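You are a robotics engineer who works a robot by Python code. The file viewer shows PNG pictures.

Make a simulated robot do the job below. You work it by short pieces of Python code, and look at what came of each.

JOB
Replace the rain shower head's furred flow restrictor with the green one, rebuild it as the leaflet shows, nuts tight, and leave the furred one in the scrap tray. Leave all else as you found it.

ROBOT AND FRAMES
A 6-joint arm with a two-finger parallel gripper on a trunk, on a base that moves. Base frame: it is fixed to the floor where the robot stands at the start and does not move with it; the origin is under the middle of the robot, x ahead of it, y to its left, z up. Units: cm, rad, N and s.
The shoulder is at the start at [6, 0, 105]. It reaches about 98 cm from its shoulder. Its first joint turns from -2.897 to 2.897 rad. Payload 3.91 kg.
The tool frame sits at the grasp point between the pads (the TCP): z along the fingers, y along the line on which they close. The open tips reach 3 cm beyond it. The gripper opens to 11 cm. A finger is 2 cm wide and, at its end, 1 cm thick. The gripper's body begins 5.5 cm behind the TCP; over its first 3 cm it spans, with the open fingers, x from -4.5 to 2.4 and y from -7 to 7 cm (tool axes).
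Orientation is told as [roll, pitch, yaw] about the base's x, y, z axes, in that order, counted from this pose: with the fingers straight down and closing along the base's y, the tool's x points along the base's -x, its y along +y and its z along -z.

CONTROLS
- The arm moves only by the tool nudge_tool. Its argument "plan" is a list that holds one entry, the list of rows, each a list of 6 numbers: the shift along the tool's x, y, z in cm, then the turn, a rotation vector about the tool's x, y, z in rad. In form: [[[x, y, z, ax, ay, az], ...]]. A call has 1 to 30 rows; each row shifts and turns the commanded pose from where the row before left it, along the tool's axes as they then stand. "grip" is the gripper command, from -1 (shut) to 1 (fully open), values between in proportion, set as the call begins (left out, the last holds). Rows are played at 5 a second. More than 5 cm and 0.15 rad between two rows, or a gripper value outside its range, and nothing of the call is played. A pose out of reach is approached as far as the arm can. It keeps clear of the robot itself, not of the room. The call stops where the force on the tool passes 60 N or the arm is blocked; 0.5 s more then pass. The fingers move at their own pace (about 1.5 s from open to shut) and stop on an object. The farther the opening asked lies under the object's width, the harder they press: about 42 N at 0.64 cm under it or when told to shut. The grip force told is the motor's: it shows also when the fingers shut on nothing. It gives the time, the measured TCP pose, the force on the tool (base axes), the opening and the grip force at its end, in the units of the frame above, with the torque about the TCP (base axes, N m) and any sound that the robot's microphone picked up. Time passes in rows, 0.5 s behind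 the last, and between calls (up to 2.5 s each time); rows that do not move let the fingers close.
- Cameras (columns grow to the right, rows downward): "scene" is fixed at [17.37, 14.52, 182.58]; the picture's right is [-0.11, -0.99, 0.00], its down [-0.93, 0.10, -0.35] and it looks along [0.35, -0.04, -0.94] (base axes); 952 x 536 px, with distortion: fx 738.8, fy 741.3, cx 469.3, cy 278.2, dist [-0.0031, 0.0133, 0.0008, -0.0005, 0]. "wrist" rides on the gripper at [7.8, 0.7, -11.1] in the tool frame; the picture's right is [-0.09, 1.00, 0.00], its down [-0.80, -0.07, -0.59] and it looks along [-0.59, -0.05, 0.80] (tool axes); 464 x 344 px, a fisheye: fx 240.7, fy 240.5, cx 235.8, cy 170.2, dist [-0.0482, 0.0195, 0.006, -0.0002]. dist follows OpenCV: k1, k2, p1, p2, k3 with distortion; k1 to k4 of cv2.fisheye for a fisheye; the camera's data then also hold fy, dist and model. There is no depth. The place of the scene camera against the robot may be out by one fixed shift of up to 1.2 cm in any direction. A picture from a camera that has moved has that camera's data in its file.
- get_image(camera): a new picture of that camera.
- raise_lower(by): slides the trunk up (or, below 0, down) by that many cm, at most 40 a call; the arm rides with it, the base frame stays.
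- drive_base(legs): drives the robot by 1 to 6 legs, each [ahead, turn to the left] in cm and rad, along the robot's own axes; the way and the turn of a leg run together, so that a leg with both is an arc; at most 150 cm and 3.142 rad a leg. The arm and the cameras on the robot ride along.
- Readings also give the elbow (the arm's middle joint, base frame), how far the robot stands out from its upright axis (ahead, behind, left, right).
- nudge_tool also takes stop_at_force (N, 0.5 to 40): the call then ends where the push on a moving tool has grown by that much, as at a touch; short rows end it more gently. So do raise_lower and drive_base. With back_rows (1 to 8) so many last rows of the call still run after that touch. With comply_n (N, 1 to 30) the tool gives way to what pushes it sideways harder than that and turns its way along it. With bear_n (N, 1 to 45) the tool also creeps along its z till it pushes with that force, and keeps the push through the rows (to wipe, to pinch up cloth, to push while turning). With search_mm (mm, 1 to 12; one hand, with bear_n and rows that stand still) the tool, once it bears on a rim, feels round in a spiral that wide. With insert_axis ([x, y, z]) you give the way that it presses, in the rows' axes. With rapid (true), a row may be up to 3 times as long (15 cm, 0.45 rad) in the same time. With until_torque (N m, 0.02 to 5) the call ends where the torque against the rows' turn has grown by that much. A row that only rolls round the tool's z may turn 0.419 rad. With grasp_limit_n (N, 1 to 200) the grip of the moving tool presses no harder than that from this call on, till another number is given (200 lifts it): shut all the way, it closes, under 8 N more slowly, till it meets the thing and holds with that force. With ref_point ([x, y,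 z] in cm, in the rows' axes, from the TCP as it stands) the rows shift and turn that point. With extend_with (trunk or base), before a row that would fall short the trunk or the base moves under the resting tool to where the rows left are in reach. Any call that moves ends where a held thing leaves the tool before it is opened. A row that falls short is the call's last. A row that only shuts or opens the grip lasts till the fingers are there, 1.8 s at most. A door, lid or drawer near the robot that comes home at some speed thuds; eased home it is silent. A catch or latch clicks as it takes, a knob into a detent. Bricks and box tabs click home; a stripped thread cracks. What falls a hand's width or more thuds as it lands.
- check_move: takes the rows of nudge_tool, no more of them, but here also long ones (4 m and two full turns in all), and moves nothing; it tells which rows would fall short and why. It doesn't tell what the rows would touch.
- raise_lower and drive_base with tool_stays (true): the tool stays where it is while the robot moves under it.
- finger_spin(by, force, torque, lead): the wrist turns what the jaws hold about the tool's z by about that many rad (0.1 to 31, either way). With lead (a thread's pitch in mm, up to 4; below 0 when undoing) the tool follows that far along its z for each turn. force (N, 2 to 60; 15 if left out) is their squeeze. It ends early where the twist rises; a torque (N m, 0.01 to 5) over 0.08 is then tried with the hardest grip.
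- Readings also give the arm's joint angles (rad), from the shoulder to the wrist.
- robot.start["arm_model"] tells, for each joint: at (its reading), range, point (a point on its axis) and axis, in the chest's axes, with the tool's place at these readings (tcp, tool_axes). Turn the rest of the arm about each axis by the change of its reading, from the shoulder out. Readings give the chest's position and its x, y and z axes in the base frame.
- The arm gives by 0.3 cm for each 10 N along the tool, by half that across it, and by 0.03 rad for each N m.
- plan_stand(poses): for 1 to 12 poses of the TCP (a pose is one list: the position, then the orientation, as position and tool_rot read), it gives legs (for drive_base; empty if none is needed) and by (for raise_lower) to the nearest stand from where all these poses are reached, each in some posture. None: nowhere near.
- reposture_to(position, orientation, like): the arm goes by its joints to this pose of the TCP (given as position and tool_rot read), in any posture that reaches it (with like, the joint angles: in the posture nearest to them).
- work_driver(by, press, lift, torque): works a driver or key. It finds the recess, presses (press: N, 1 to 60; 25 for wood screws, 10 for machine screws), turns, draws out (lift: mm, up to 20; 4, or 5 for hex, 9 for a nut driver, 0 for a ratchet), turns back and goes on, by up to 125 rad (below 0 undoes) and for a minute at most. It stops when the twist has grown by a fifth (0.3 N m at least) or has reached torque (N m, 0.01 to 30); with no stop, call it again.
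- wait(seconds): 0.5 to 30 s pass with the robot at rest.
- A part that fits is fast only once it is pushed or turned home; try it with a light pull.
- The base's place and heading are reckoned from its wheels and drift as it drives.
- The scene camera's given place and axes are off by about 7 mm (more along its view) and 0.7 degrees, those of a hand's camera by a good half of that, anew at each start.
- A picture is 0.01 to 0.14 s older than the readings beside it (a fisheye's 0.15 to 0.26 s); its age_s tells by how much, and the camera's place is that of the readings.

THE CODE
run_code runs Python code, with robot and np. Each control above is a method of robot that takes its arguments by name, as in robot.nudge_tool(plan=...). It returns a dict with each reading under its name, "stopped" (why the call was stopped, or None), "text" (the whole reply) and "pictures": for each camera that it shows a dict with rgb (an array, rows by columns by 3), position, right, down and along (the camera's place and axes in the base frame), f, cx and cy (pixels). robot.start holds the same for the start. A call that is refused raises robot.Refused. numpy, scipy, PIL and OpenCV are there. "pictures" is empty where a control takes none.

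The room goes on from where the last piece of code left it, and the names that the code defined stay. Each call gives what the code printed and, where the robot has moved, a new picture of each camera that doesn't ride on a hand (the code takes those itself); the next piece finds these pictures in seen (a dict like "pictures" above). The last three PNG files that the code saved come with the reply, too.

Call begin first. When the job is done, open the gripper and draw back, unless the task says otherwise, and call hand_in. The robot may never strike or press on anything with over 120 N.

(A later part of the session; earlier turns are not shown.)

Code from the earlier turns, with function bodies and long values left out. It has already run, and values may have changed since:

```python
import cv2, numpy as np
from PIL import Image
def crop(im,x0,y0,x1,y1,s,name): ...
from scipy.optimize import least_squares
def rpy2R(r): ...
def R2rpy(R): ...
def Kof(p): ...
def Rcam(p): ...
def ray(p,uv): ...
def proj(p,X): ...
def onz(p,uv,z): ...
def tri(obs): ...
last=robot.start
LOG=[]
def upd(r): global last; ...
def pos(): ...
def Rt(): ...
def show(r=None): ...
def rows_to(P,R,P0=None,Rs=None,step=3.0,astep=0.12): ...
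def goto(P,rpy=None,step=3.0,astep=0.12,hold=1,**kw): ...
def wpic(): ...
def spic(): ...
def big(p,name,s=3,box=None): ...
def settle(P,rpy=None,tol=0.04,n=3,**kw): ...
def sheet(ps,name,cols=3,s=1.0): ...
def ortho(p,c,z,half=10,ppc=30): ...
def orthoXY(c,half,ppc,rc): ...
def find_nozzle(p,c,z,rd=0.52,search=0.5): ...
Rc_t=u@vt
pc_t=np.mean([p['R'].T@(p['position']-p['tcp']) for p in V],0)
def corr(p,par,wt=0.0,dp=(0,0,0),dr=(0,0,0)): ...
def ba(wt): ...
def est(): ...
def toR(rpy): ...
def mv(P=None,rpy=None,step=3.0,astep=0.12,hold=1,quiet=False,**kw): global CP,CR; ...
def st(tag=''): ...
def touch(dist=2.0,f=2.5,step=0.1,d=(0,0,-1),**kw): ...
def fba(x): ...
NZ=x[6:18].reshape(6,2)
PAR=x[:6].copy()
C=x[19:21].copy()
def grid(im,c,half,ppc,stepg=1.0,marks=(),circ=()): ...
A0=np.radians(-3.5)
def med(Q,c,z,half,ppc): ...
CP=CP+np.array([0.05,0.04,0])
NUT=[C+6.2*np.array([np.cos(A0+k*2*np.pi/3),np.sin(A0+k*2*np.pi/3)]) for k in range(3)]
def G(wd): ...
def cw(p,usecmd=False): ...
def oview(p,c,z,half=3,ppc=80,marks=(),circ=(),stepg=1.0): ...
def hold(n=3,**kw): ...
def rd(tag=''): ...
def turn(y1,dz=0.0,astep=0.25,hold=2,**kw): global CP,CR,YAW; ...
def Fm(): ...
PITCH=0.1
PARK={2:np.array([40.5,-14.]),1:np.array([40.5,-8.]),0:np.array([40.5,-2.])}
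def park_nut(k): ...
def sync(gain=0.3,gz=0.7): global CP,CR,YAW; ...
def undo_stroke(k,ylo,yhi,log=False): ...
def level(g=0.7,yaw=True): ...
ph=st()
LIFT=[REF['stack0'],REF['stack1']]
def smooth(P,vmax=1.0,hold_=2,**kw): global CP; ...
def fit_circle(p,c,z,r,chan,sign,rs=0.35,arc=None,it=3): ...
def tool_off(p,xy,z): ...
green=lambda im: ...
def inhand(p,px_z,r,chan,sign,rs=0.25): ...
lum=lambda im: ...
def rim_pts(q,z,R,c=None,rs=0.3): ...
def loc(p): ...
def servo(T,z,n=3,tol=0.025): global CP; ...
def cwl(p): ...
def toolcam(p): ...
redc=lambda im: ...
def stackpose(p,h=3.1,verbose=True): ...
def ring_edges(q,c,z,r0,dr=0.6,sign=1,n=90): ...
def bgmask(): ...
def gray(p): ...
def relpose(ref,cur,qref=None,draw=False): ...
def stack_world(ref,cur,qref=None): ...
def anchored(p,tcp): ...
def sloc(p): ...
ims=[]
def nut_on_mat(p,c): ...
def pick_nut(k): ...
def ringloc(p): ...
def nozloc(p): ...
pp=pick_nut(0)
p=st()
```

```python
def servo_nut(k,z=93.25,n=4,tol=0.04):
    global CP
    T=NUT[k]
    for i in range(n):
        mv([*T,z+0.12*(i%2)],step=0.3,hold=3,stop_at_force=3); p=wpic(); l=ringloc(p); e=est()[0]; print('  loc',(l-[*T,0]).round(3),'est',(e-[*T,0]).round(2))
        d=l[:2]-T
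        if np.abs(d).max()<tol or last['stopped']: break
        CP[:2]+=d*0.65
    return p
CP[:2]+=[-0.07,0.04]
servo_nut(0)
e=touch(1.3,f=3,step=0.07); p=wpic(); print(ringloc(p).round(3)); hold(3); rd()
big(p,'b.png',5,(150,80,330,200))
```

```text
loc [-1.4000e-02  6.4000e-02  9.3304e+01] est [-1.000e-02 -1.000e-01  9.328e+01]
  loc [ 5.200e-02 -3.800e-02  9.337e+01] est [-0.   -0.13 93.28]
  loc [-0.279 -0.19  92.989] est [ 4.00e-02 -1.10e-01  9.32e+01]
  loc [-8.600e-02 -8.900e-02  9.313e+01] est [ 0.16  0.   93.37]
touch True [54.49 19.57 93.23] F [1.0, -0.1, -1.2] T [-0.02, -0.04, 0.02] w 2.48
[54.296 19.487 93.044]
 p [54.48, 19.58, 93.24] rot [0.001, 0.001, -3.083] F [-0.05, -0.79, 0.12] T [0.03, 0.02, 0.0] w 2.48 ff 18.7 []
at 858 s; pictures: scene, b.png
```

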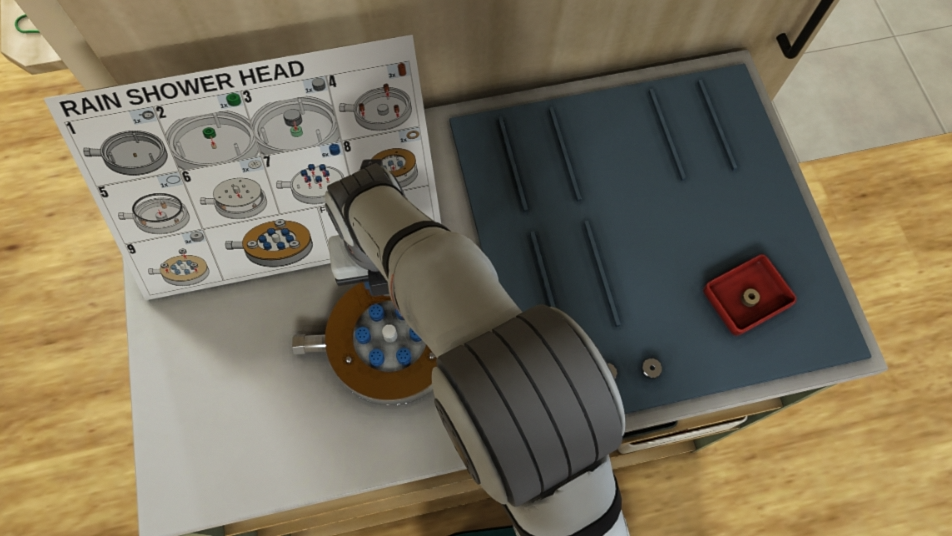

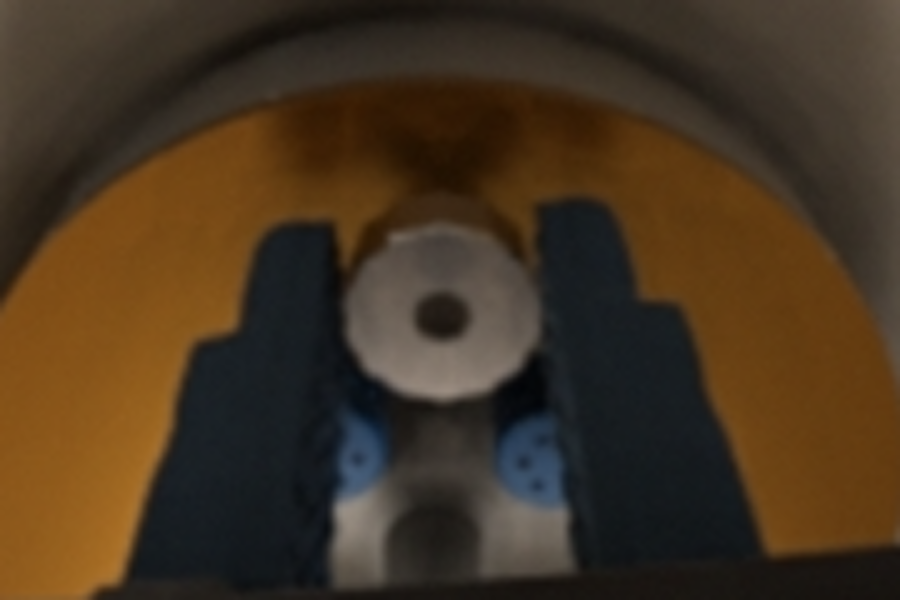

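```python
mv(CP+[0,0,0.6],hold=2); sync(0.6,0.6); turn(0,astep=0.3,hold=2)
def servo_nut(k,z=93.55,n=5,tol=0.035):
    global CP
    T=NUT[k]
    for i in range(n):
        mv([*T,z+0.12*(i%2)],step=0.3,hold=3,stop_at_force=3); p=wpic(); l,m=nozloc(p); e=est()[0]; print('  noz',(l[:2]-T).round(3),m,'ring',(ringloc(p)[:2]-T).round(2),'est',(e[:2]-T).round(2),round(e[2],2))
        d=l[:2]-T
        if np.abs(d).max()<tol or last['stopped']: break
        CP[:2]+=d*0.65
    return p
np.set_printoptions(suppress=True)
p=servo_nut(0)
big(p,'b.png',3)
```

```text
noz [-0.016  0.176] 4 ring [-0.01  0.17] est [0.12 0.17] 93.65
  noz [0.012 0.078] 4 ring [-0.01  0.07] est [0.03 0.07] 93.62
  noz [-0.057  0.   ] 4 ring [-0.07  0.  ] est [-0.03  0.  ] 93.49
  noz [-0.044  0.021] 4 ring [-0.05  0.04] est [ 0.09 -0.02] 93.73
  noz [0.096 0.009] 4 ring [0.09 0.01] est [0.12 0.05] 93.55
at 867 s; pictures: scene, b.png
```

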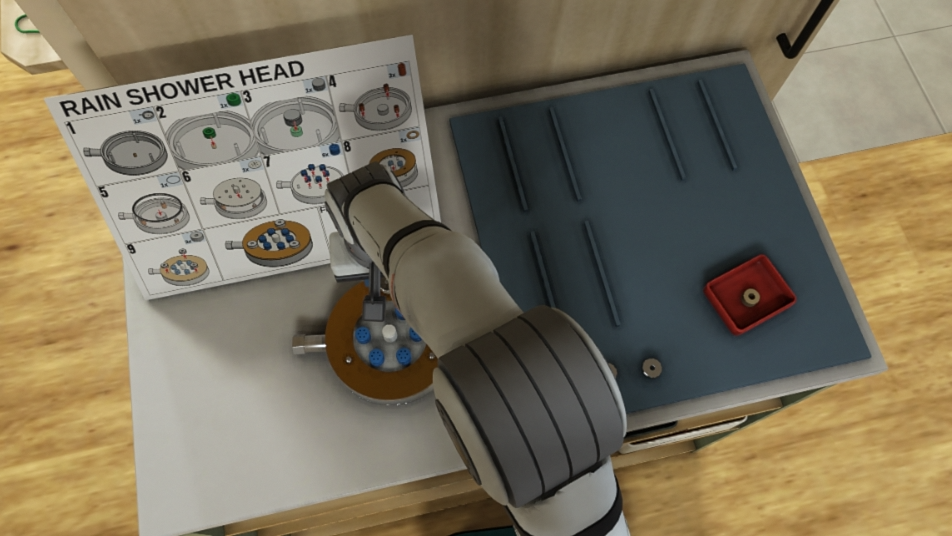

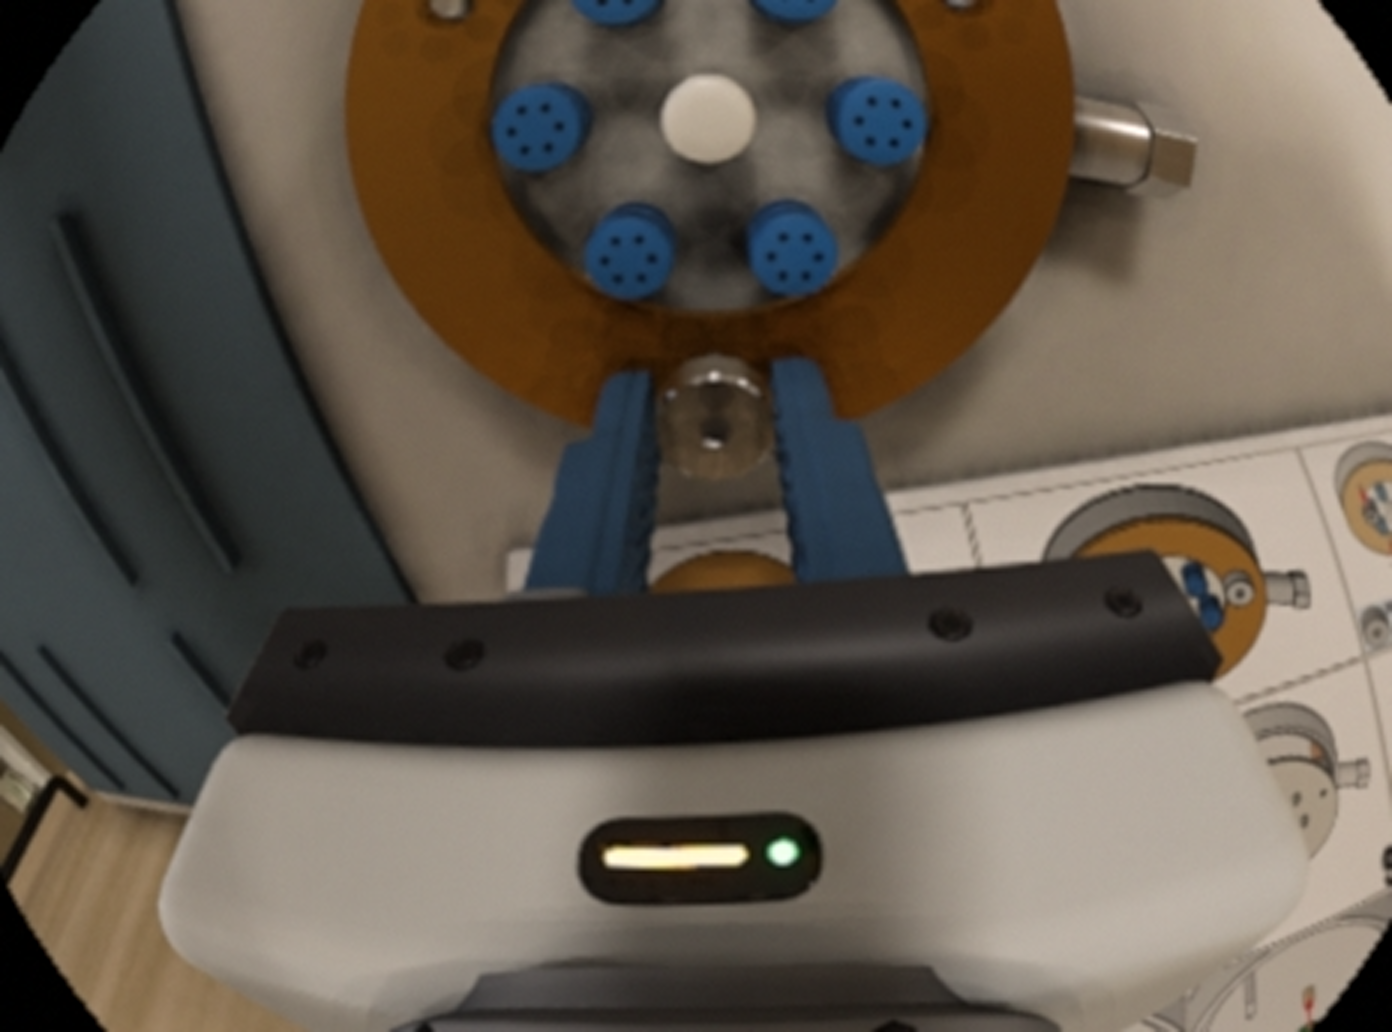

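```python
CP[0]-=0.03
mv([*NUT[0],93.4],hold=3); print((nozloc(wpic())[0]-[*NUT[0],0]).round(3))
e=touch(1.3,f=3,step=0.07); p=wpic(); print((nozloc(p)[0]-[*NUT[0],0]).round(3),ringloc(p).round(3)); hold(3); rd()
big(p,'b.png',5,(150,80,330,200))
```

```text
[ 0.016  0.03  93.367]
touch True [54.64 19.43 93.25] F [0.3, -0.2, 1.2] T [-0.02, 0.02, -0.03] w 2.48
[ 0.047 -0.003 93.244] [54.487 19.445 93.281]
 p [54.65, 19.48, 93.23] rot [-0.005, 0.0, 0.007] F [-0.45, 0.01, 0.76] T [0.02, 0.04, -0.02] w 2.48 ff 18.9 []
at 870 s; pictures: scene, b.png
```

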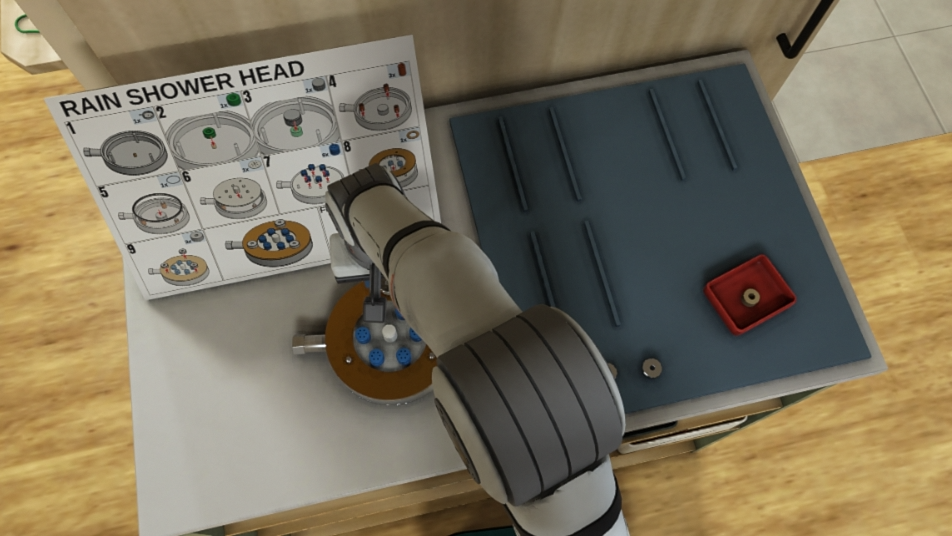

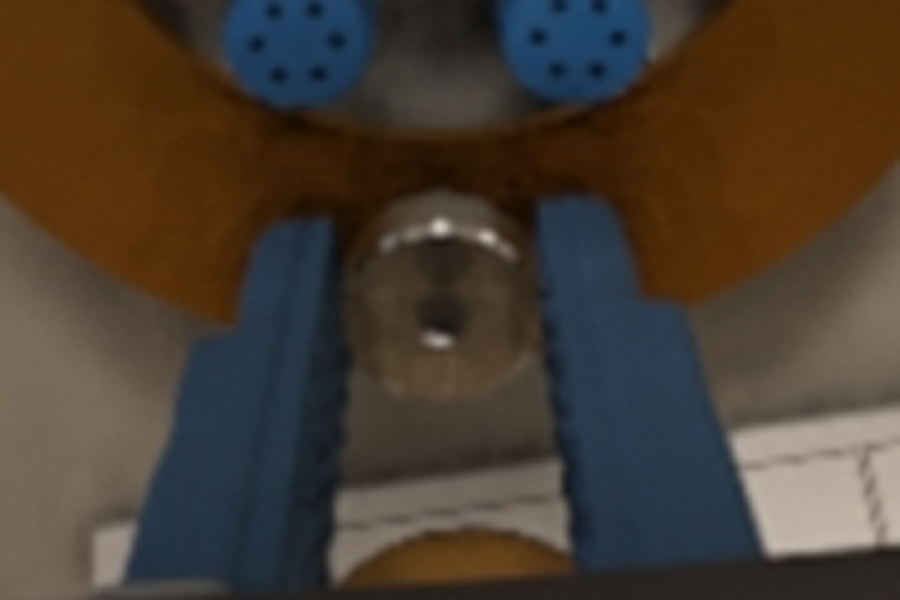

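```python
r=upd(robot.nudge_tool(plan=[[[0.]*6]*5],bear_n=5,search_mm=2)); print(r['text']); p=wpic(); print((nozloc(p)[0]-[*NUT[0],0]).round(3),ringloc(p).round(3))
big(p,'b.png',5,(150,80,330,200))
```

```text
clock: 873.7
position: [54.34, 19.53, 92.67]
tool_rot: [-0.003, 0.0, 0.001]
wrist_force: [-0.3, -0.1, 1.4]
mean force: [-0.42, -0.24, 3.16]
torque: [0.01, -0.01, 0.0]
width: 2.47
finger_force: 20.5
joint angles: [-0.384, 0.541, 0.0, 1.836, -0.005, 0.764, 0.386]
elbow: [28.28, 8.57, 137.53]
joints allow a turn about the tool's z of: [2.618, -3.316]
the tool went since the first touch: [-0.18, 0.0, -0.55]
trunk travel left (down, up): [-47.5, 13.5]
robot x, y, heading: [0.15, 0.17, -0.002]
stands out: [60.1, 26.0, 26.3, 26.3]
chest position: [-0.01, -0.11, 104.89]
chest axes: [[1.0, 0.0, -0.0001], [0.0, 1.0, 0.0], [0.0001, 0.0, 1.0]]
stopped in row 5: it sank and bears again, or is held from two sides; the commanded pose is now the measured one
[-0.149 -0.    92.72 ] [54.3   19.457 92.732]
at 874 s; pictures: scene, b.png
```

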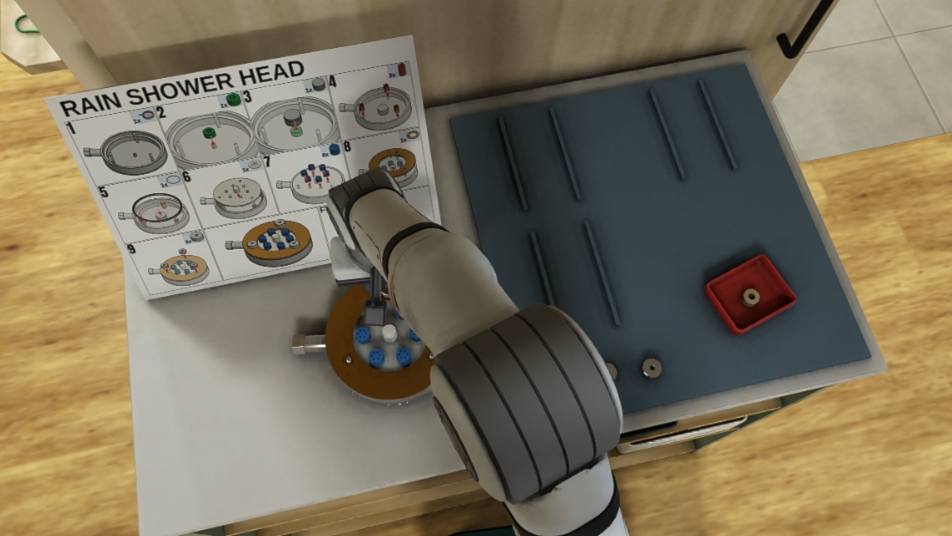

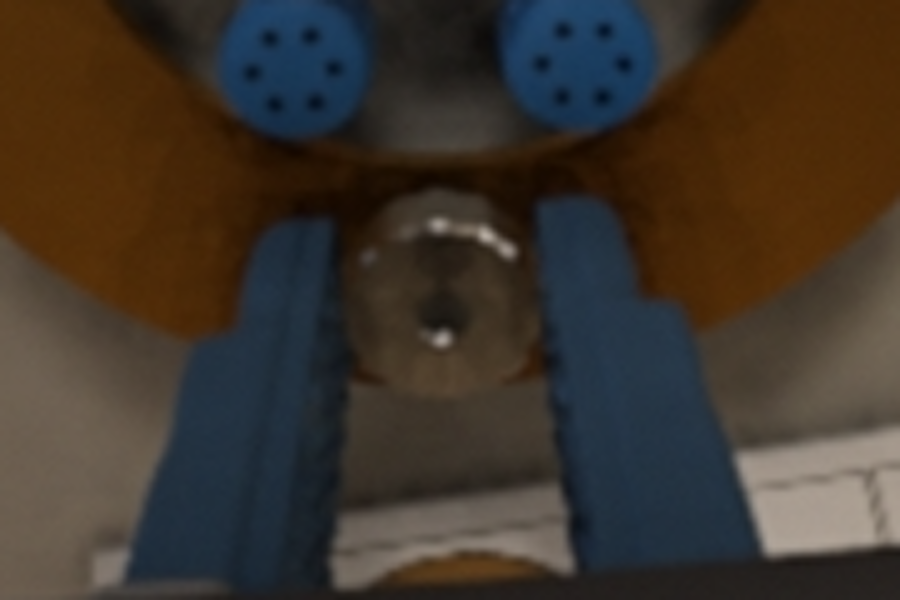

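```python
CP=np.array([54.33,19.46,92.7]); CR=rpy2R([0,0,0.0]); YAW=0.0
NUT=[C+6.15*np.array([np.cos(A0+k*2*np.pi/3),np.sin(A0+k*2*np.pi/3)]) for k in range(3)]; print(NUT)
hold(3,grip=G(3.0)); mv(CP+[0,0,1.8],step=0.6,hold=2); level(0.7)
p=servo_nut(0,z=94.3,n=4,tol=0.05)
Image.fromarray(oview(p,NUT[0],90.75,2.5,120,marks=[NUT[0]],circ=[(*NUT[0],1.25)])).save('a.png')
DONE={0:0.0}
def do_stroke(k,yhi,ylo,z,push=0.08,n=4,tq=0.07,resync=True):
    global CP
    if resync:
        hold(2,grip=G(2.95)); mv([*NUT[k],z+1.75],step=0.9,hold=2); sync(0.2,0.6)
    turn(yhi,astep=0.4,hold=2); sync(0.15,0.4)
    r=mv([*NUT[k],z],step=0.45,hold=1,stop_at_force=5)
    if r['stopped']: return 'blocked'
    hold(7,grip=-1,grasp_limit_n=22); rd('  grip')
    if push: mv(CP-[0,0,push],hold=1)
    for i in range(n):
        y0=YAW; y1=yhi+(ylo-yhi)*(i+1)/n
        r=turn(y1,dz=PITCH*(y1-y0)/6.283,astep=0.14,hold=2,until_torque=tq); DONE[k]+=y0-YAW; rd('  %.2f turns'%(DONE[k]/6.283))
        if r['stopped'] or r['torque'][2]>0.1: return 'torque'
    return None
print(do_stroke(0,3.25,-0.4,92.6,resync=False))
mv(CP+[0,0,0.25],hold=4); rd('pull'); mv(CP-[0,0,0.15],hold=2); rd()
```

```text
[array([54.40864254, 19.45297772]), array([45.52599697, 25.33227257]), array([44.87570107, 14.70002844])]
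  noz [ 0.025 -0.06 ] 4 ring [ 0.01 -0.05] est [ 0.1  -0.03] 94.17
  noz [0.038 0.049] 4 ring [0.02 0.06] est [0.09 0.09] 94.28
  grip p [54.42, 19.53, 92.73] rot [0.001, -0.002, -3.034] F [1.36, -2.9, 0.19] T [-0.02, 0.04, 0.0] w 2.47 ff 19.7 [] 
  0.15 turns p [54.4, 19.48, 92.71] rot [0.002, 0.004, 2.338] F [2.27, -3.43, 2.67] T [-0.05, 0.0, 0.02] w 2.47 ff 19.9 [] 
  0.29 turns p [54.51, 19.5, 92.7] rot [0.0, 0.006, 1.428] F [-1.03, -3.43, 2.91] T [-0.03, 0.06, 0.05] w 2.47 ff 20.2 [] 
  0.44 turns p [54.48, 19.53, 92.68] rot [-0.003, 0.002, 0.51] F [0.11, -2.74, 0.7] T [-0.09, -0.01, 0.02] w 2.47 ff 19.7 [] 
  0.58 turns p [54.34, 19.59, 92.61] rot [-0.006, -0.002, -0.399] F [-0.15, -3.67, 0.82] T [-0.03, -0.03, 0.02] w 2.47 ff 20.0 [] 
None
pull p [54.34, 19.59, 92.61] rot [-0.005, -0.003, -0.401] F [0.04, -3.96, -3.86] T [0.06, -0.05, 0.02] w 2.47 ff 19.8 [] 
 p [54.34, 19.59, 92.61] rot [-0.007, 0.0, -0.401] F [-2.88, -3.58, -0.17] T [0.04, 0.0, -0.03] w 2.47 ff 19.6 []
at 894 s; pictures: scene, a.png
```

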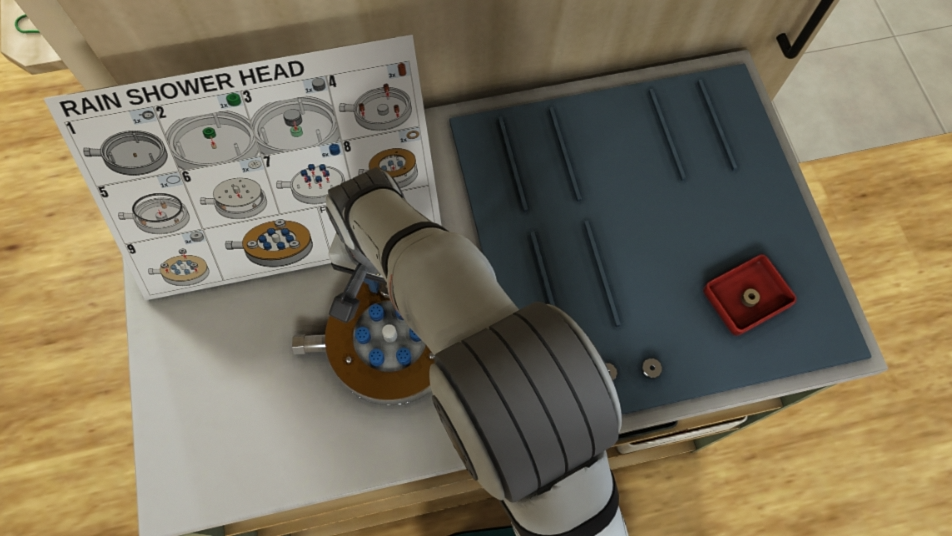

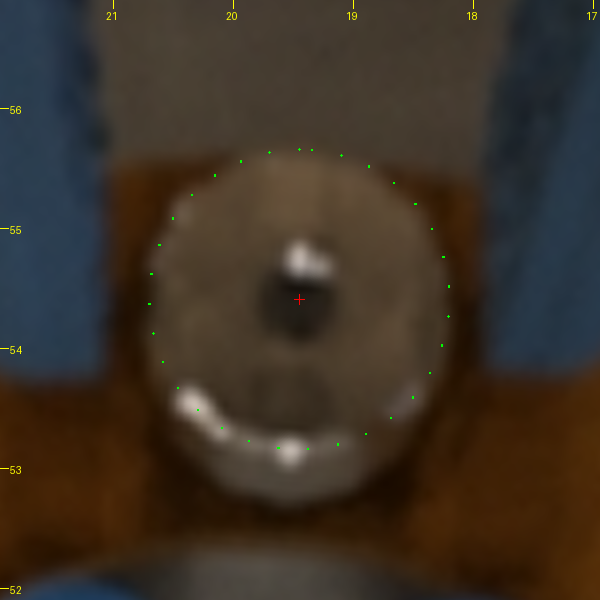

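```python
CP[1]+=0.04
def zgrip(k): return 92.6-PITCH*DONE[k]/6.283
for i in range(8):
    res=do_stroke(0,3.25,-0.4,zgrip(0),push=0,n=2 if DONE[0]/6.283<2.6 else 6)
    if res: break
print(res,DONE,YAW)
```

```text
grip p [54.34, 19.43, 92.66] rot [-0.001, -0.001, -3.035] F [-0.52, 0.45, 0.71] T [-0.02, 0.03, 0.01] w 2.31 ff 19.2 [] 
  0.87 turns p [54.52, 19.57, 92.41] rot [-0.002, -0.003, 1.422] F [2.01, 2.27, 0.54] T [-0.05, 0.05, 0.02] w 2.31 ff 19.2 [] 
  1.16 turns p [54.57, 19.42, 92.49] rot [0.001, -0.002, -0.404] F [2.61, -0.81, -2.21] T [-0.01, -0.06, 0.01] w 2.31 ff 19.2 [] 
  grip p [54.45, 19.6, 92.55] rot [0.003, 0.001, -3.033] F [-0.28, -0.41, 0.33] T [0.03, 0.01, -0.01] w 2.49 ff 20.5 [] 
  1.45 turns p [54.32, 19.43, 92.51] rot [0.001, 0.002, 1.423] F [-1.18, -0.2, -0.13] T [0.0, -0.05, -0.01] w 2.49 ff 20.9 [] 
  1.74 turns p [54.32, 19.45, 92.49] rot [-0.002, 0.0, -0.402] F [2.43, -1.0, -0.12] T [0.0, -0.05, -0.02] w 2.49 ff 20.5 [] 
  grip p [54.49, 19.45, 92.42] rot [0.001, -0.003, -3.037] F [-0.49, 0.15, 0.47] T [-0.02, 0.02, 0.0] w 2.49 ff 20.5 [] 
  2.03 turns p [54.51, 19.48, 92.49] rot [-0.003, 0.004, 1.424] F [3.16, -0.58, 0.21] T [-0.01, -0.05, 0.01] w 2.48 ff 20.1 [] 
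  2.32 turns p [54.52, 19.48, 92.46] rot [-0.002, -0.003, -0.408] F [2.54, -0.72, 1.28] T [-0.01, -0.03, 0.01] w 2.48 ff 20.5 [] 
  grip p [54.42, 19.41, 92.35] rot [0.002, 0.0, -3.033] F [-0.49, -2.39, 0.56] T [0.01, -0.02, 0.03] w 2.33 ff 19.7 [] 
  2.61 turns p [54.38, 19.51, 92.35] rot [-0.001, 0.0, 1.416] F [0.47, 3.29, 0.03] T [0.0, 0.0, 0.01] w 2.33 ff 19.4 [] 
  2.90 turns p [54.45, 19.38, 92.31] rot [-0.003, -0.004, -0.405] F [2.82, -0.88, 0.05] T [-0.09, 0.05, 0.01] w 2.33 ff 19.2 [] 
  grip p [54.32, 19.46, 92.16] rot [0.003, -0.001, -3.034] F [-0.25, -0.25, 0.49] T [0.0, 0.0, -0.01] w 2.49 ff 20.2 [] 
  3.00 turns p [54.34, 19.43, 92.22] rot [0.001, -0.002, 2.639] F [-0.98, 2.04, 0.26] T [-0.02, 0.04, 0.03] w 2.49 ff 21.0 [] 
  3.10 turns p [54.39, 19.48, 92.21] rot [-0.002, 0.0, 2.028] F [-0.47, 2.84, 0.49] T [0.0, 0.08, 0.05] w 2.49 ff 20.3 [] 
  3.20 turns p [54.49, 19.56, 92.15] rot [-0.002, -0.005, 1.419] F [1.84, 5.01, 0.09] T [0.15, 0.01, 0.01] w 2.49 ff 20.4 [] 
  3.29 turns p [54.53, 19.51, 92.18] rot [-0.001, -0.006, 0.809] F [3.26, 4.23, 0.02] T [0.03, -0.17, 0.0] w 2.49 ff 20.7 [] 
  3.39 turns p [54.54, 19.46, 92.18] rot [-0.001, -0.009, 0.203] F [3.72, 1.7, -0.31] T [-0.04, -0.04, -0.01] w 2.49 ff 20.3 [] 
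  3.49 turns p [54.52, 19.33, 92.15] rot [0.0, -0.006, -0.407] F [3.77, -0.94, 0.44] T [-0.1, 0.0, 0.01] w 2.49 ff 20.7 [] 
  grip p [54.44, 19.44, 92.3] rot [0.005, -0.002, -3.036] F [1.8, -2.56, -0.03] T [0.03, -0.01, 0.02] w 2.48 ff 19.7 [] 
  3.58 turns p [54.44, 19.45, 92.29] rot [0.004, 0.0, 2.638] F [2.36, -0.62, -0.2] T [0.04, -0.03, 0.0] w 2.48 ff 19.7 [] 
  3.68 turns p [54.46, 19.47, 92.28] rot [0.003, 0.002, 2.026] F [-0.16, 0.18, 0.58] T [0.02, 0.02, 0.02] w 2.48 ff 19.4 [] 
  3.78 turns p [54.48, 19.47, 92.27] rot [0.001, 0.003, 1.419] F [2.46, -0.77, 0.69] T [0.0, 0.04, 0.01] w 2.48 ff 19.3 [] 
  3.87 turns p [54.45, 19.43, 92.28] rot [-0.004, 0.0, 0.812] F [1.86, -0.95, -0.02] T [0.01, -0.03, 0.01] w 2.43 ff 19.7 [] 
STOP stopped in row 4: the torque grew by the amount asked; the commanded pose is now the measured one
  3.91 turns p [54.43, 19.42, 92.29] rot [-0.005, 0.002, 0.566] F [0.2, -0.3, 1.4] T [0.04, -0.06, -0.06] w 2.34 ff 20.3 [] stopped in row 4: the torque grew by the amount asked; the commanded pose is now the measured one
torque {0: np.float64(24.584000000000007)} 0.566
at 985 s; pictures: scene
```

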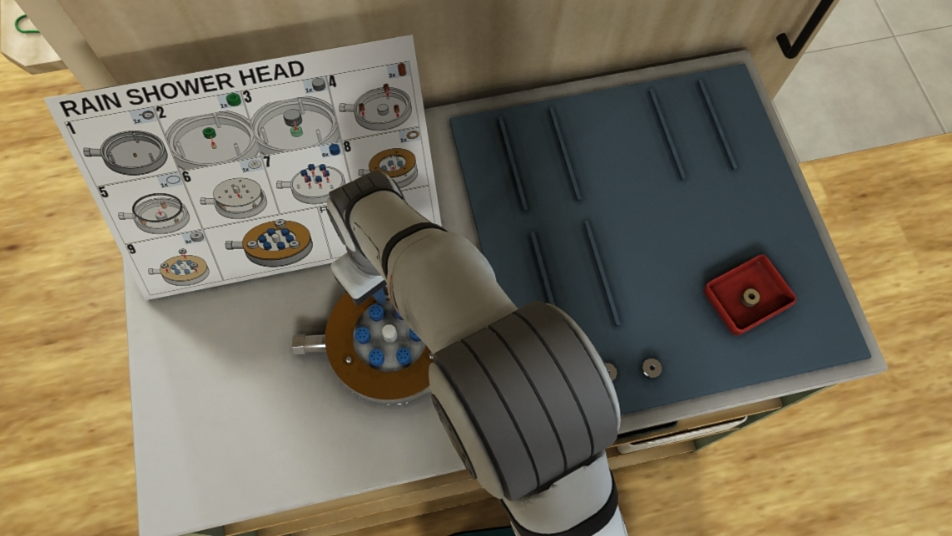

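```python
hold(3,grip=-1,grasp_limit_n=30); rd()
TL=[]
for i in range(30):
    turn(YAW-0.03,hold=2); DONE[0]+=0.03; TL.append((round(YAW,2),last['torque'][2],last['width']))
    if last['torque'][2]>0.17: break
print(TL); rd()
```

```text
p [54.43, 19.42, 92.29] rot [-0.006, 0.001, 0.566] F [-0.32, -0.63, 0.76] T [-0.01, 0.01, 0.05] w 2.34 ff 24.7 [] 
[(np.float64(0.54), 0.02, 2.34), (np.float64(0.51), 0.04, 2.34), (np.float64(0.48), 0.08, 2.34), (np.float64(0.45), 0.11, 2.34), (np.float64(0.42), 0.0, 2.34), (np.float64(0.39), 0.05, 2.34), (np.float64(0.36), 0.06, 2.34), (np.float64(0.33), 0.05, 2.34), (np.float64(0.3), 0.03, 2.34), (np.float64(0.27), 0.08, 2.34), (np.float64(0.24), 0.04, 2.34), (np.float64(0.21), 0.07, 2.34), (np.float64(0.18), 0.06, 2.34), (np.float64(0.15), 0.04, 2.34), (np.float64(0.12), 0.07, 2.33), (np.float64(0.09), 0.14, 2.33), (np.float64(0.06), 0.07, 2.34), (np.float64(0.03), 0.11, 2.33), (np.float64(-0.0), 0.08, 2.33), (np.float64(-0.03), 0.1, 2.33), (np.float64(-0.06), 0.06, 2.33), (np.float64(-0.09), 0.11, 2.33), (np.float64(-0.12), 0.04, 2.33), (np.float64(-0.15), 0.11, 2.33), (np.float64(-0.18), 0.11, 2.33), (np.float64(-0.21), 0.1, 2.33), (np.float64(-0.24), 0.12, 2.33), (np.float64(-0.27), 0.07, 2.33), (np.float64(-0.3), 0.03, 2.33), (np.float64(-0.33), 0.08, 2.33)]
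 p [54.45, 19.45, 92.28] rot [-0.008, -0.001, -0.326] F [-2.55, -1.12, -1.17] T [-0.02, 0.02, 0.08] w 2.33 ff 24.5 []
at 1007 s; pictures: scene
```

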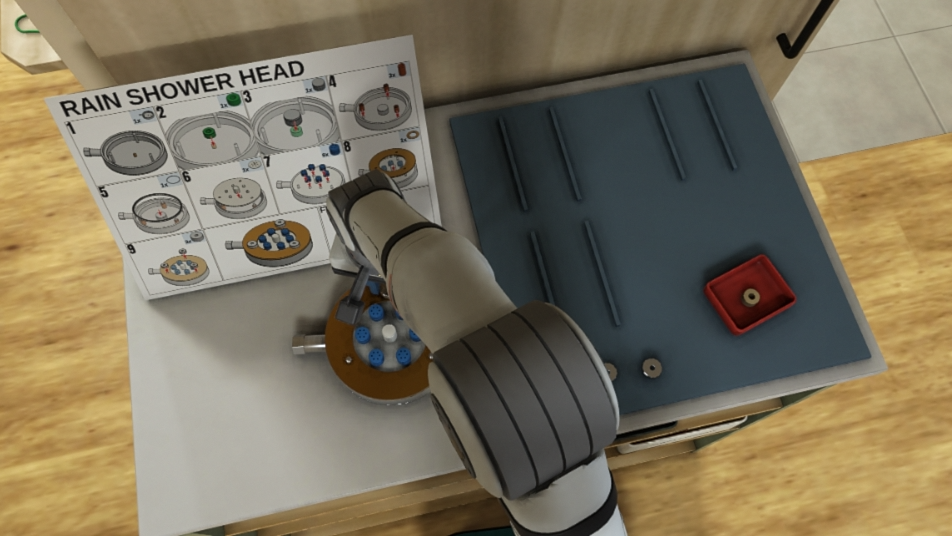

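```python
def tq(n=3):
    T=[last['torque'][2]]
    for i in range(n-1): hold(1); T.append(last['torque'][2])
    return float(np.mean(T))
TL=[]
for i in range(20):
    turn(YAW-0.03,hold=1); DONE[0]+=0.03; t=tq(); TL.append((round(float(YAW),2),round(t,3),last['width']))
    if t>0.14: break
print(TL); rd(); print(DONE[0]/6.283)
```

```text
[(-0.36, 0.113, 2.33), (-0.39, 0.097, 2.33), (-0.42, 0.097, 2.33), (-0.45, 0.1, 2.33), (-0.48, 0.097, 2.33), (-0.51, 0.087, 2.33), (-0.54, 0.097, 2.33), (-0.57, 0.11, 2.33), (-0.6, 0.097, 2.33), (-0.63, 0.1, 2.33), (-0.66, 0.11, 2.33), (-0.69, 0.087, 2.33), (-0.72, 0.117, 2.33), (-0.75, 0.113, 2.33), (-0.78, 0.107, 2.33), (-0.81, 0.107, 2.33), (-0.84, 0.097, 2.33), (-0.87, 0.103, 2.33), (-0.9, 0.09, 2.33), (-0.93, 0.1, 2.33)]
 p [54.45, 19.46, 92.28] rot [-0.004, -0.009, -0.931] F [2.44, -0.93, -0.22] T [0.0, 0.0, 0.09] w 2.33 ff 24.7 [] 
4.151519974534468
at 1031 s; pictures: scene
```

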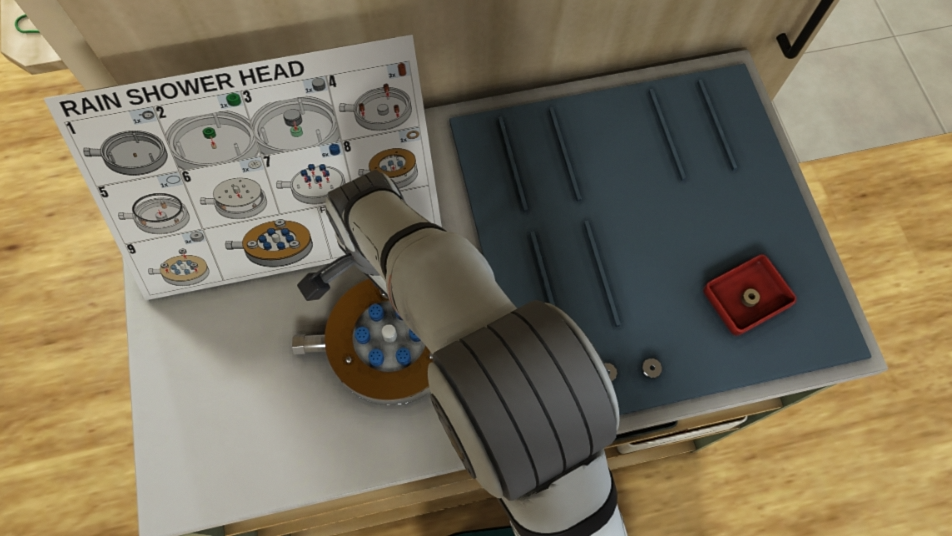

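```python
TEXTS=[]
_known=('clock','position','tool_rot','wrist_force','mean force','torque','width','finger_force','joint angles','elbow','joints allow','trunk travel','robot x','stands out','chest','stopped in row')
def upd(r):
    global last
    last=r; LOG.append({k:r.get(k) for k in ('clock','position','tool_rot','wrist_force','torque','width','stopped')})
    ex=[l for l in r['text'].split('\n') if not l.startswith(_known)]
    if ex: print('   !!',ex)
    return r
y_end=YAW; TL=[]
for i in range(20):
    turn(YAW+0.08,hold=1); DONE[0]-=0.08; t=tq(4); TL.append((round(float(YAW),2),round(t,3)))
print(TL)
TL=[]
for i in range(20):
    turn(YAW-0.08,hold=1); DONE[0]+=0.08; t=tq(4); TL.append((round(float(YAW),2),round(t,3)))
    if t>0.15: break
print(TL); rd()
```

```text
[(-0.85, -0.065), (-0.77, -0.057), (-0.69, -0.057), (-0.61, -0.083), (-0.53, -0.068), (-0.45, -0.07), (-0.37, -0.062), (-0.29, -0.068), (-0.21, -0.052), (-0.13, -0.07), (-0.05, -0.053), (0.03, -0.043), (0.11, -0.062), (0.19, -0.08), (0.27, -0.053), (0.35, -0.043), (0.43, -0.028), (0.51, -0.04), (0.59, -0.043), (0.67, -0.035)]
[(0.59, 0.048), (0.51, 0.03), (0.43, 0.053), (0.35, 0.04), (0.27, 0.075), (0.19, 0.06), (0.11, 0.073), (0.03, 0.06), (-0.05, 0.08), (-0.13, 0.068), (-0.21, 0.085), (-0.29, 0.062), (-0.37, 0.065), (-0.45, 0.083), (-0.53, 0.085), (-0.61, 0.092), (-0.69, 0.075), (-0.77, 0.1), (-0.85, 0.098), (-0.93, 0.105)]
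 p [54.45, 19.46, 92.28] rot [-0.005, -0.009, -0.93] F [2.63, -0.9, 0.11] T [0.04, 0.03, 0.07] w 2.33 ff 24.0 []
at 1088 s; pictures: scene
```

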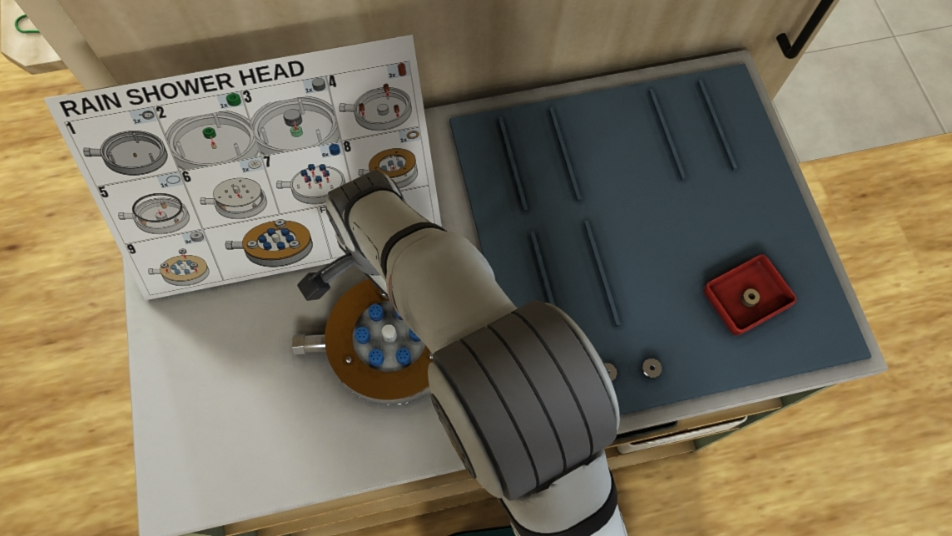

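```python
def release_up(k,w=2.72):
    hold(3,grip=G(w)); r=mv([CP[0],CP[1],94.2],step=0.4,hold=2,stop_at_force=5); sync(0.5,0.7); level(0.7)
    return r
release_up(0); st()
pp=pick_nut(1)
YIN={0:0.0,1:2.03,2:-2.155}
mv([*NUT[1],97.5],hold=1); turn(YIN[1],astep=0.3); mv([*NUT[1],94.3],hold=2); sync(0.4); level(0.6)
p=servo_nut(1)
sheet([oview(toolcam(q),[0,0],100-1.9,2,130,marks=[(0,0)],circ=[(0,0,1.25),(0,0,.35)],stepg=.5) for q in (pp,p)],'a.png',2); big(p,'b.png',2)
```

```text
cmd [54.44 19.5  94.35] err [-0.04  0.01 -0.05] rot [0.002, -0.001, -0.928] F [0.08, 0.48, 0.08] T [-0.03, 0.03, 0.03] w 2.72 ff 0.1 
nut at [40.51 -7.92] 1.28 0.011
picked cmd [40.51 -7.92 89.15] err [-0.07 -0.    0.01] rot [-0.005, 0.001, 0.0] F [0.04, 0.1, 0.53] T [-0.03, 0.01, -0.01] w 2.46 ff 19.9 
  noz [-0.069 -0.183] 4 ring [-0.04 -0.18] est [-0.07 -0.11] 93.53
  noz [-0.029 -0.05 ] 4 ring [-0.02 -0.05] est [-0.09  0.07] 93.68
  noz [-0.024 -0.057] 4 ring [-0.01 -0.05] est [-0.04  0.03] 93.56
  noz [0.106 0.043] 4 ring [0.12 0.05] est [0.12 0.19] 93.64
  noz [ 0.009 -0.026] 4 ring [ 0.04 -0.03] est [-0.01  0.09] 93.53
at 1124 s; pictures: scene, a.png, b.png
```

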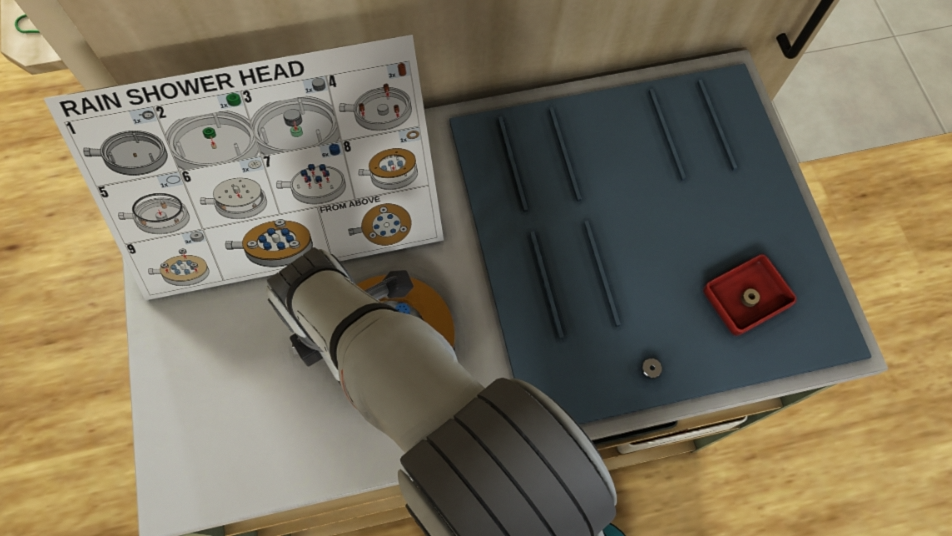

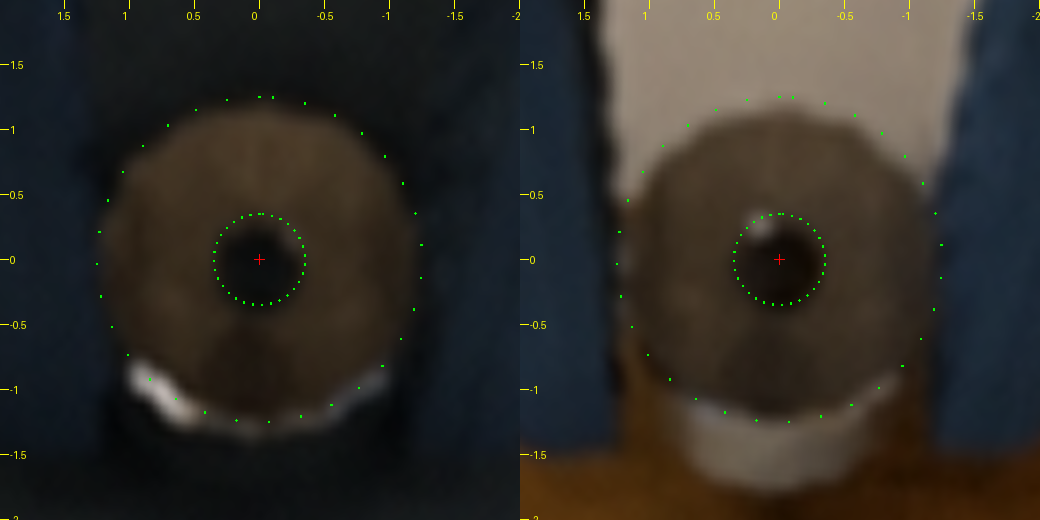

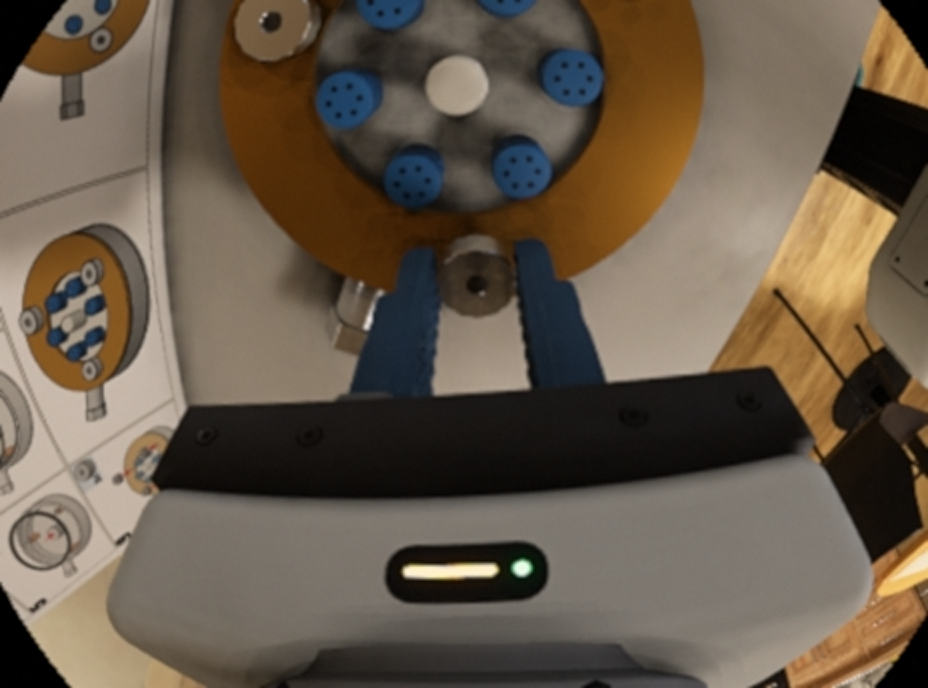

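```python
def drop_on(k):
    global CP,CR
    e=touch(1.3,f=3,step=0.07); p=wpic(); l=nozloc(p)[0]; print((l-[*NUT[k],0]).round(3))
    if e[2]>92.92:
        r=upd(robot.nudge_tool(plan=[[[0.]*6]*5],bear_n=5,search_mm=2)); rd(); p=wpic(); l=nozloc(p)[0]; print((l-[*NUT[k],0]).round(3))
        CP=np.r_[l[:2],est()[0][2]]
    return p
p=drop_on(1); big(p,'b.png',5,(150,80,330,200)); st()
```

```text
touch True [45.55 25.5  93.18] F [-0.8, -0.9, 0.8] T [0.0, 0.0, 0.02] w 2.46
[ 0.031  0.026 93.189]
   !! ['the tool went since the first touch: [-0.03, -0.04, -0.5]']
 p [45.48, 25.53, 92.69] rot [0.006, 0.002, 2.029] F [-0.91, -0.64, 3.77] T [0.02, -0.01, 0.03] w 2.41 ff 18.4 [] stopped in row 5: it sank and bears again, or is held from two sides; the commanded pose is now the measured one
[-0.032 -0.051 92.663]
 cmd [45.49 25.28 92.68] err [0.05 0.25 0.  ] rot [0.006, 0.002, 2.029] F [-0.91, -0.64, 3.77] T [0.02, -0.01, 0.03] w 2.41 ff 18.4
at 1131 s; pictures: scene, b.png
```

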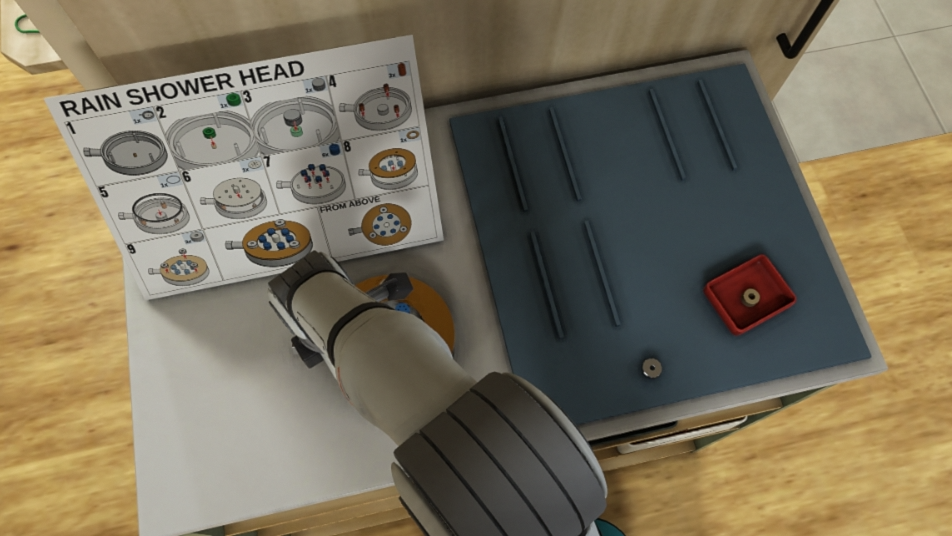

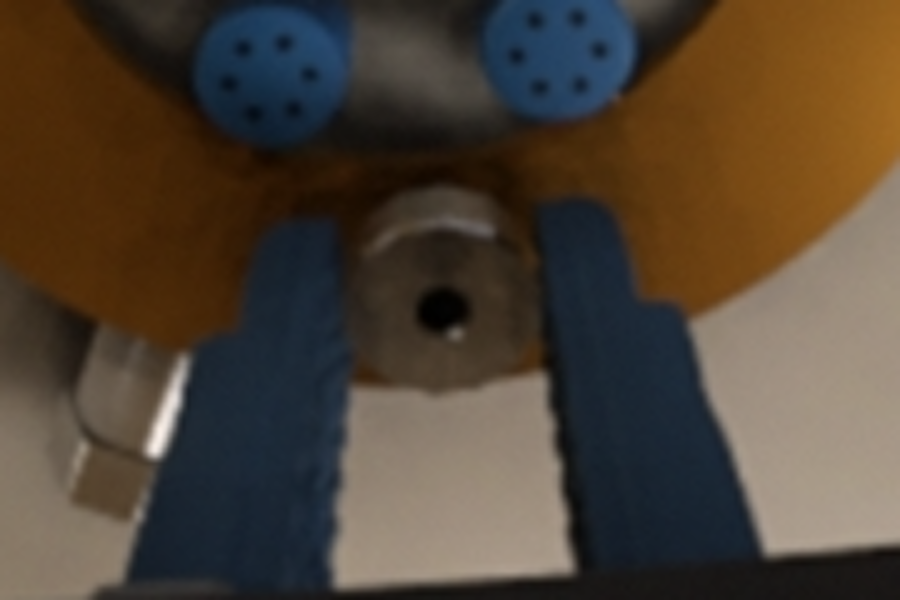

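```python
hold(3,grip=G(3.0)); mv(CP+[0,0,1.8],step=0.6,hold=2); level(0.7)
D=[]
for i in range(5):
    mv([*NUT[1],94.3+0.4*(i%2)],hold=3); e,p=est(); l=nozloc(p)[0]; D.append(e-l); CP[:2]+=0.4*(l[:2]-NUT[1]); print((l[:2]-NUT[1]).round(2),(e-l).round(2))
OFF=np.mean(D,0); OFF[2]=0; print(OFF)
def sync(gain=0.3,gz=0.7):
    global CP,CR,YAW
    e,p=est(); d=e-OFF-CP; CP=CP+np.array([gain,gain,gz])*d
    ym=last['tool_rot'][2]; dy=(ym-YAW+np.pi)%(2*np.pi)-np.pi
    if abs(dy)>0.01: YAW+=dy*0.7; CR=rpy2R([0,0,YAW])
    return d
DONE[1]=0.0
print(do_stroke(1,2.35,-1.4,92.6,resync=False))
mv(CP+[0,0,0.25],hold=4); rd('pull'); f=Fm()[2]; mv(CP-[0,0,0.15],hold=2)
if f<-2:
    for i in range(5):
        res=do_stroke(1,2.35,-1.4,zgrip(1),push=0,n=2)
        if res: break
print(res,DONE,YAW)
```

```text
[ 0.05 -0.01] [0.01 0.18 0.01]
[ 0.06 -0.  ] [0.01 0.14 0.01]
[ 0.06 -0.02] [0.03 0.09 0.02]
[0.1  0.01] [-0.05  0.15  0.01]
[-0.02  0.  ] [0.03 0.14 0.03]
[0.00787989 0.14096641 0.        ]
  grip p [45.54, 25.49, 92.47] rot [0.01, -0.002, 2.347] F [-2.21, -0.08, 0.08] T [0.06, 0.0, -0.06] w 2.44 ff 19.4 [] 
  0.15 turns p [45.46, 25.46, 92.63] rot [0.001, 0.005, 1.411] F [-0.79, -2.75, 0.93] T [-0.17, 0.07, 0.03] w 2.33 ff 18.6 [] 
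  0.30 turns p [45.48, 25.46, 92.61] rot [-0.005, 0.006, 0.472] F [-0.71, -3.79, 0.44] T [-0.01, 0.03, 0.06] w 2.33 ff 19.4 [] 
  0.45 turns p [45.48, 25.43, 92.6] rot [-0.008, 0.001, -0.461] F [-0.23, -3.89, 0.81] T [-0.05, -0.03, -0.01] w 2.33 ff 19.6 [] 
  0.60 turns p [45.46, 25.42, 92.58] rot [-0.006, -0.009, -1.397] F [-0.51, -6.34, 0.81] T [-0.01, -0.05, 0.04] w 2.33 ff 19.6 [] 
None
pull p [45.46, 25.42, 92.58] rot [-0.006, -0.009, -1.397] F [-0.48, -6.15, -0.16] T [-0.03, -0.06, 0.05] w 2.33 ff 18.9 [] 
torque {0: np.float64(26.084000000000064), 1: 3.75} -1.4
at 1152 s; pictures: scene
```

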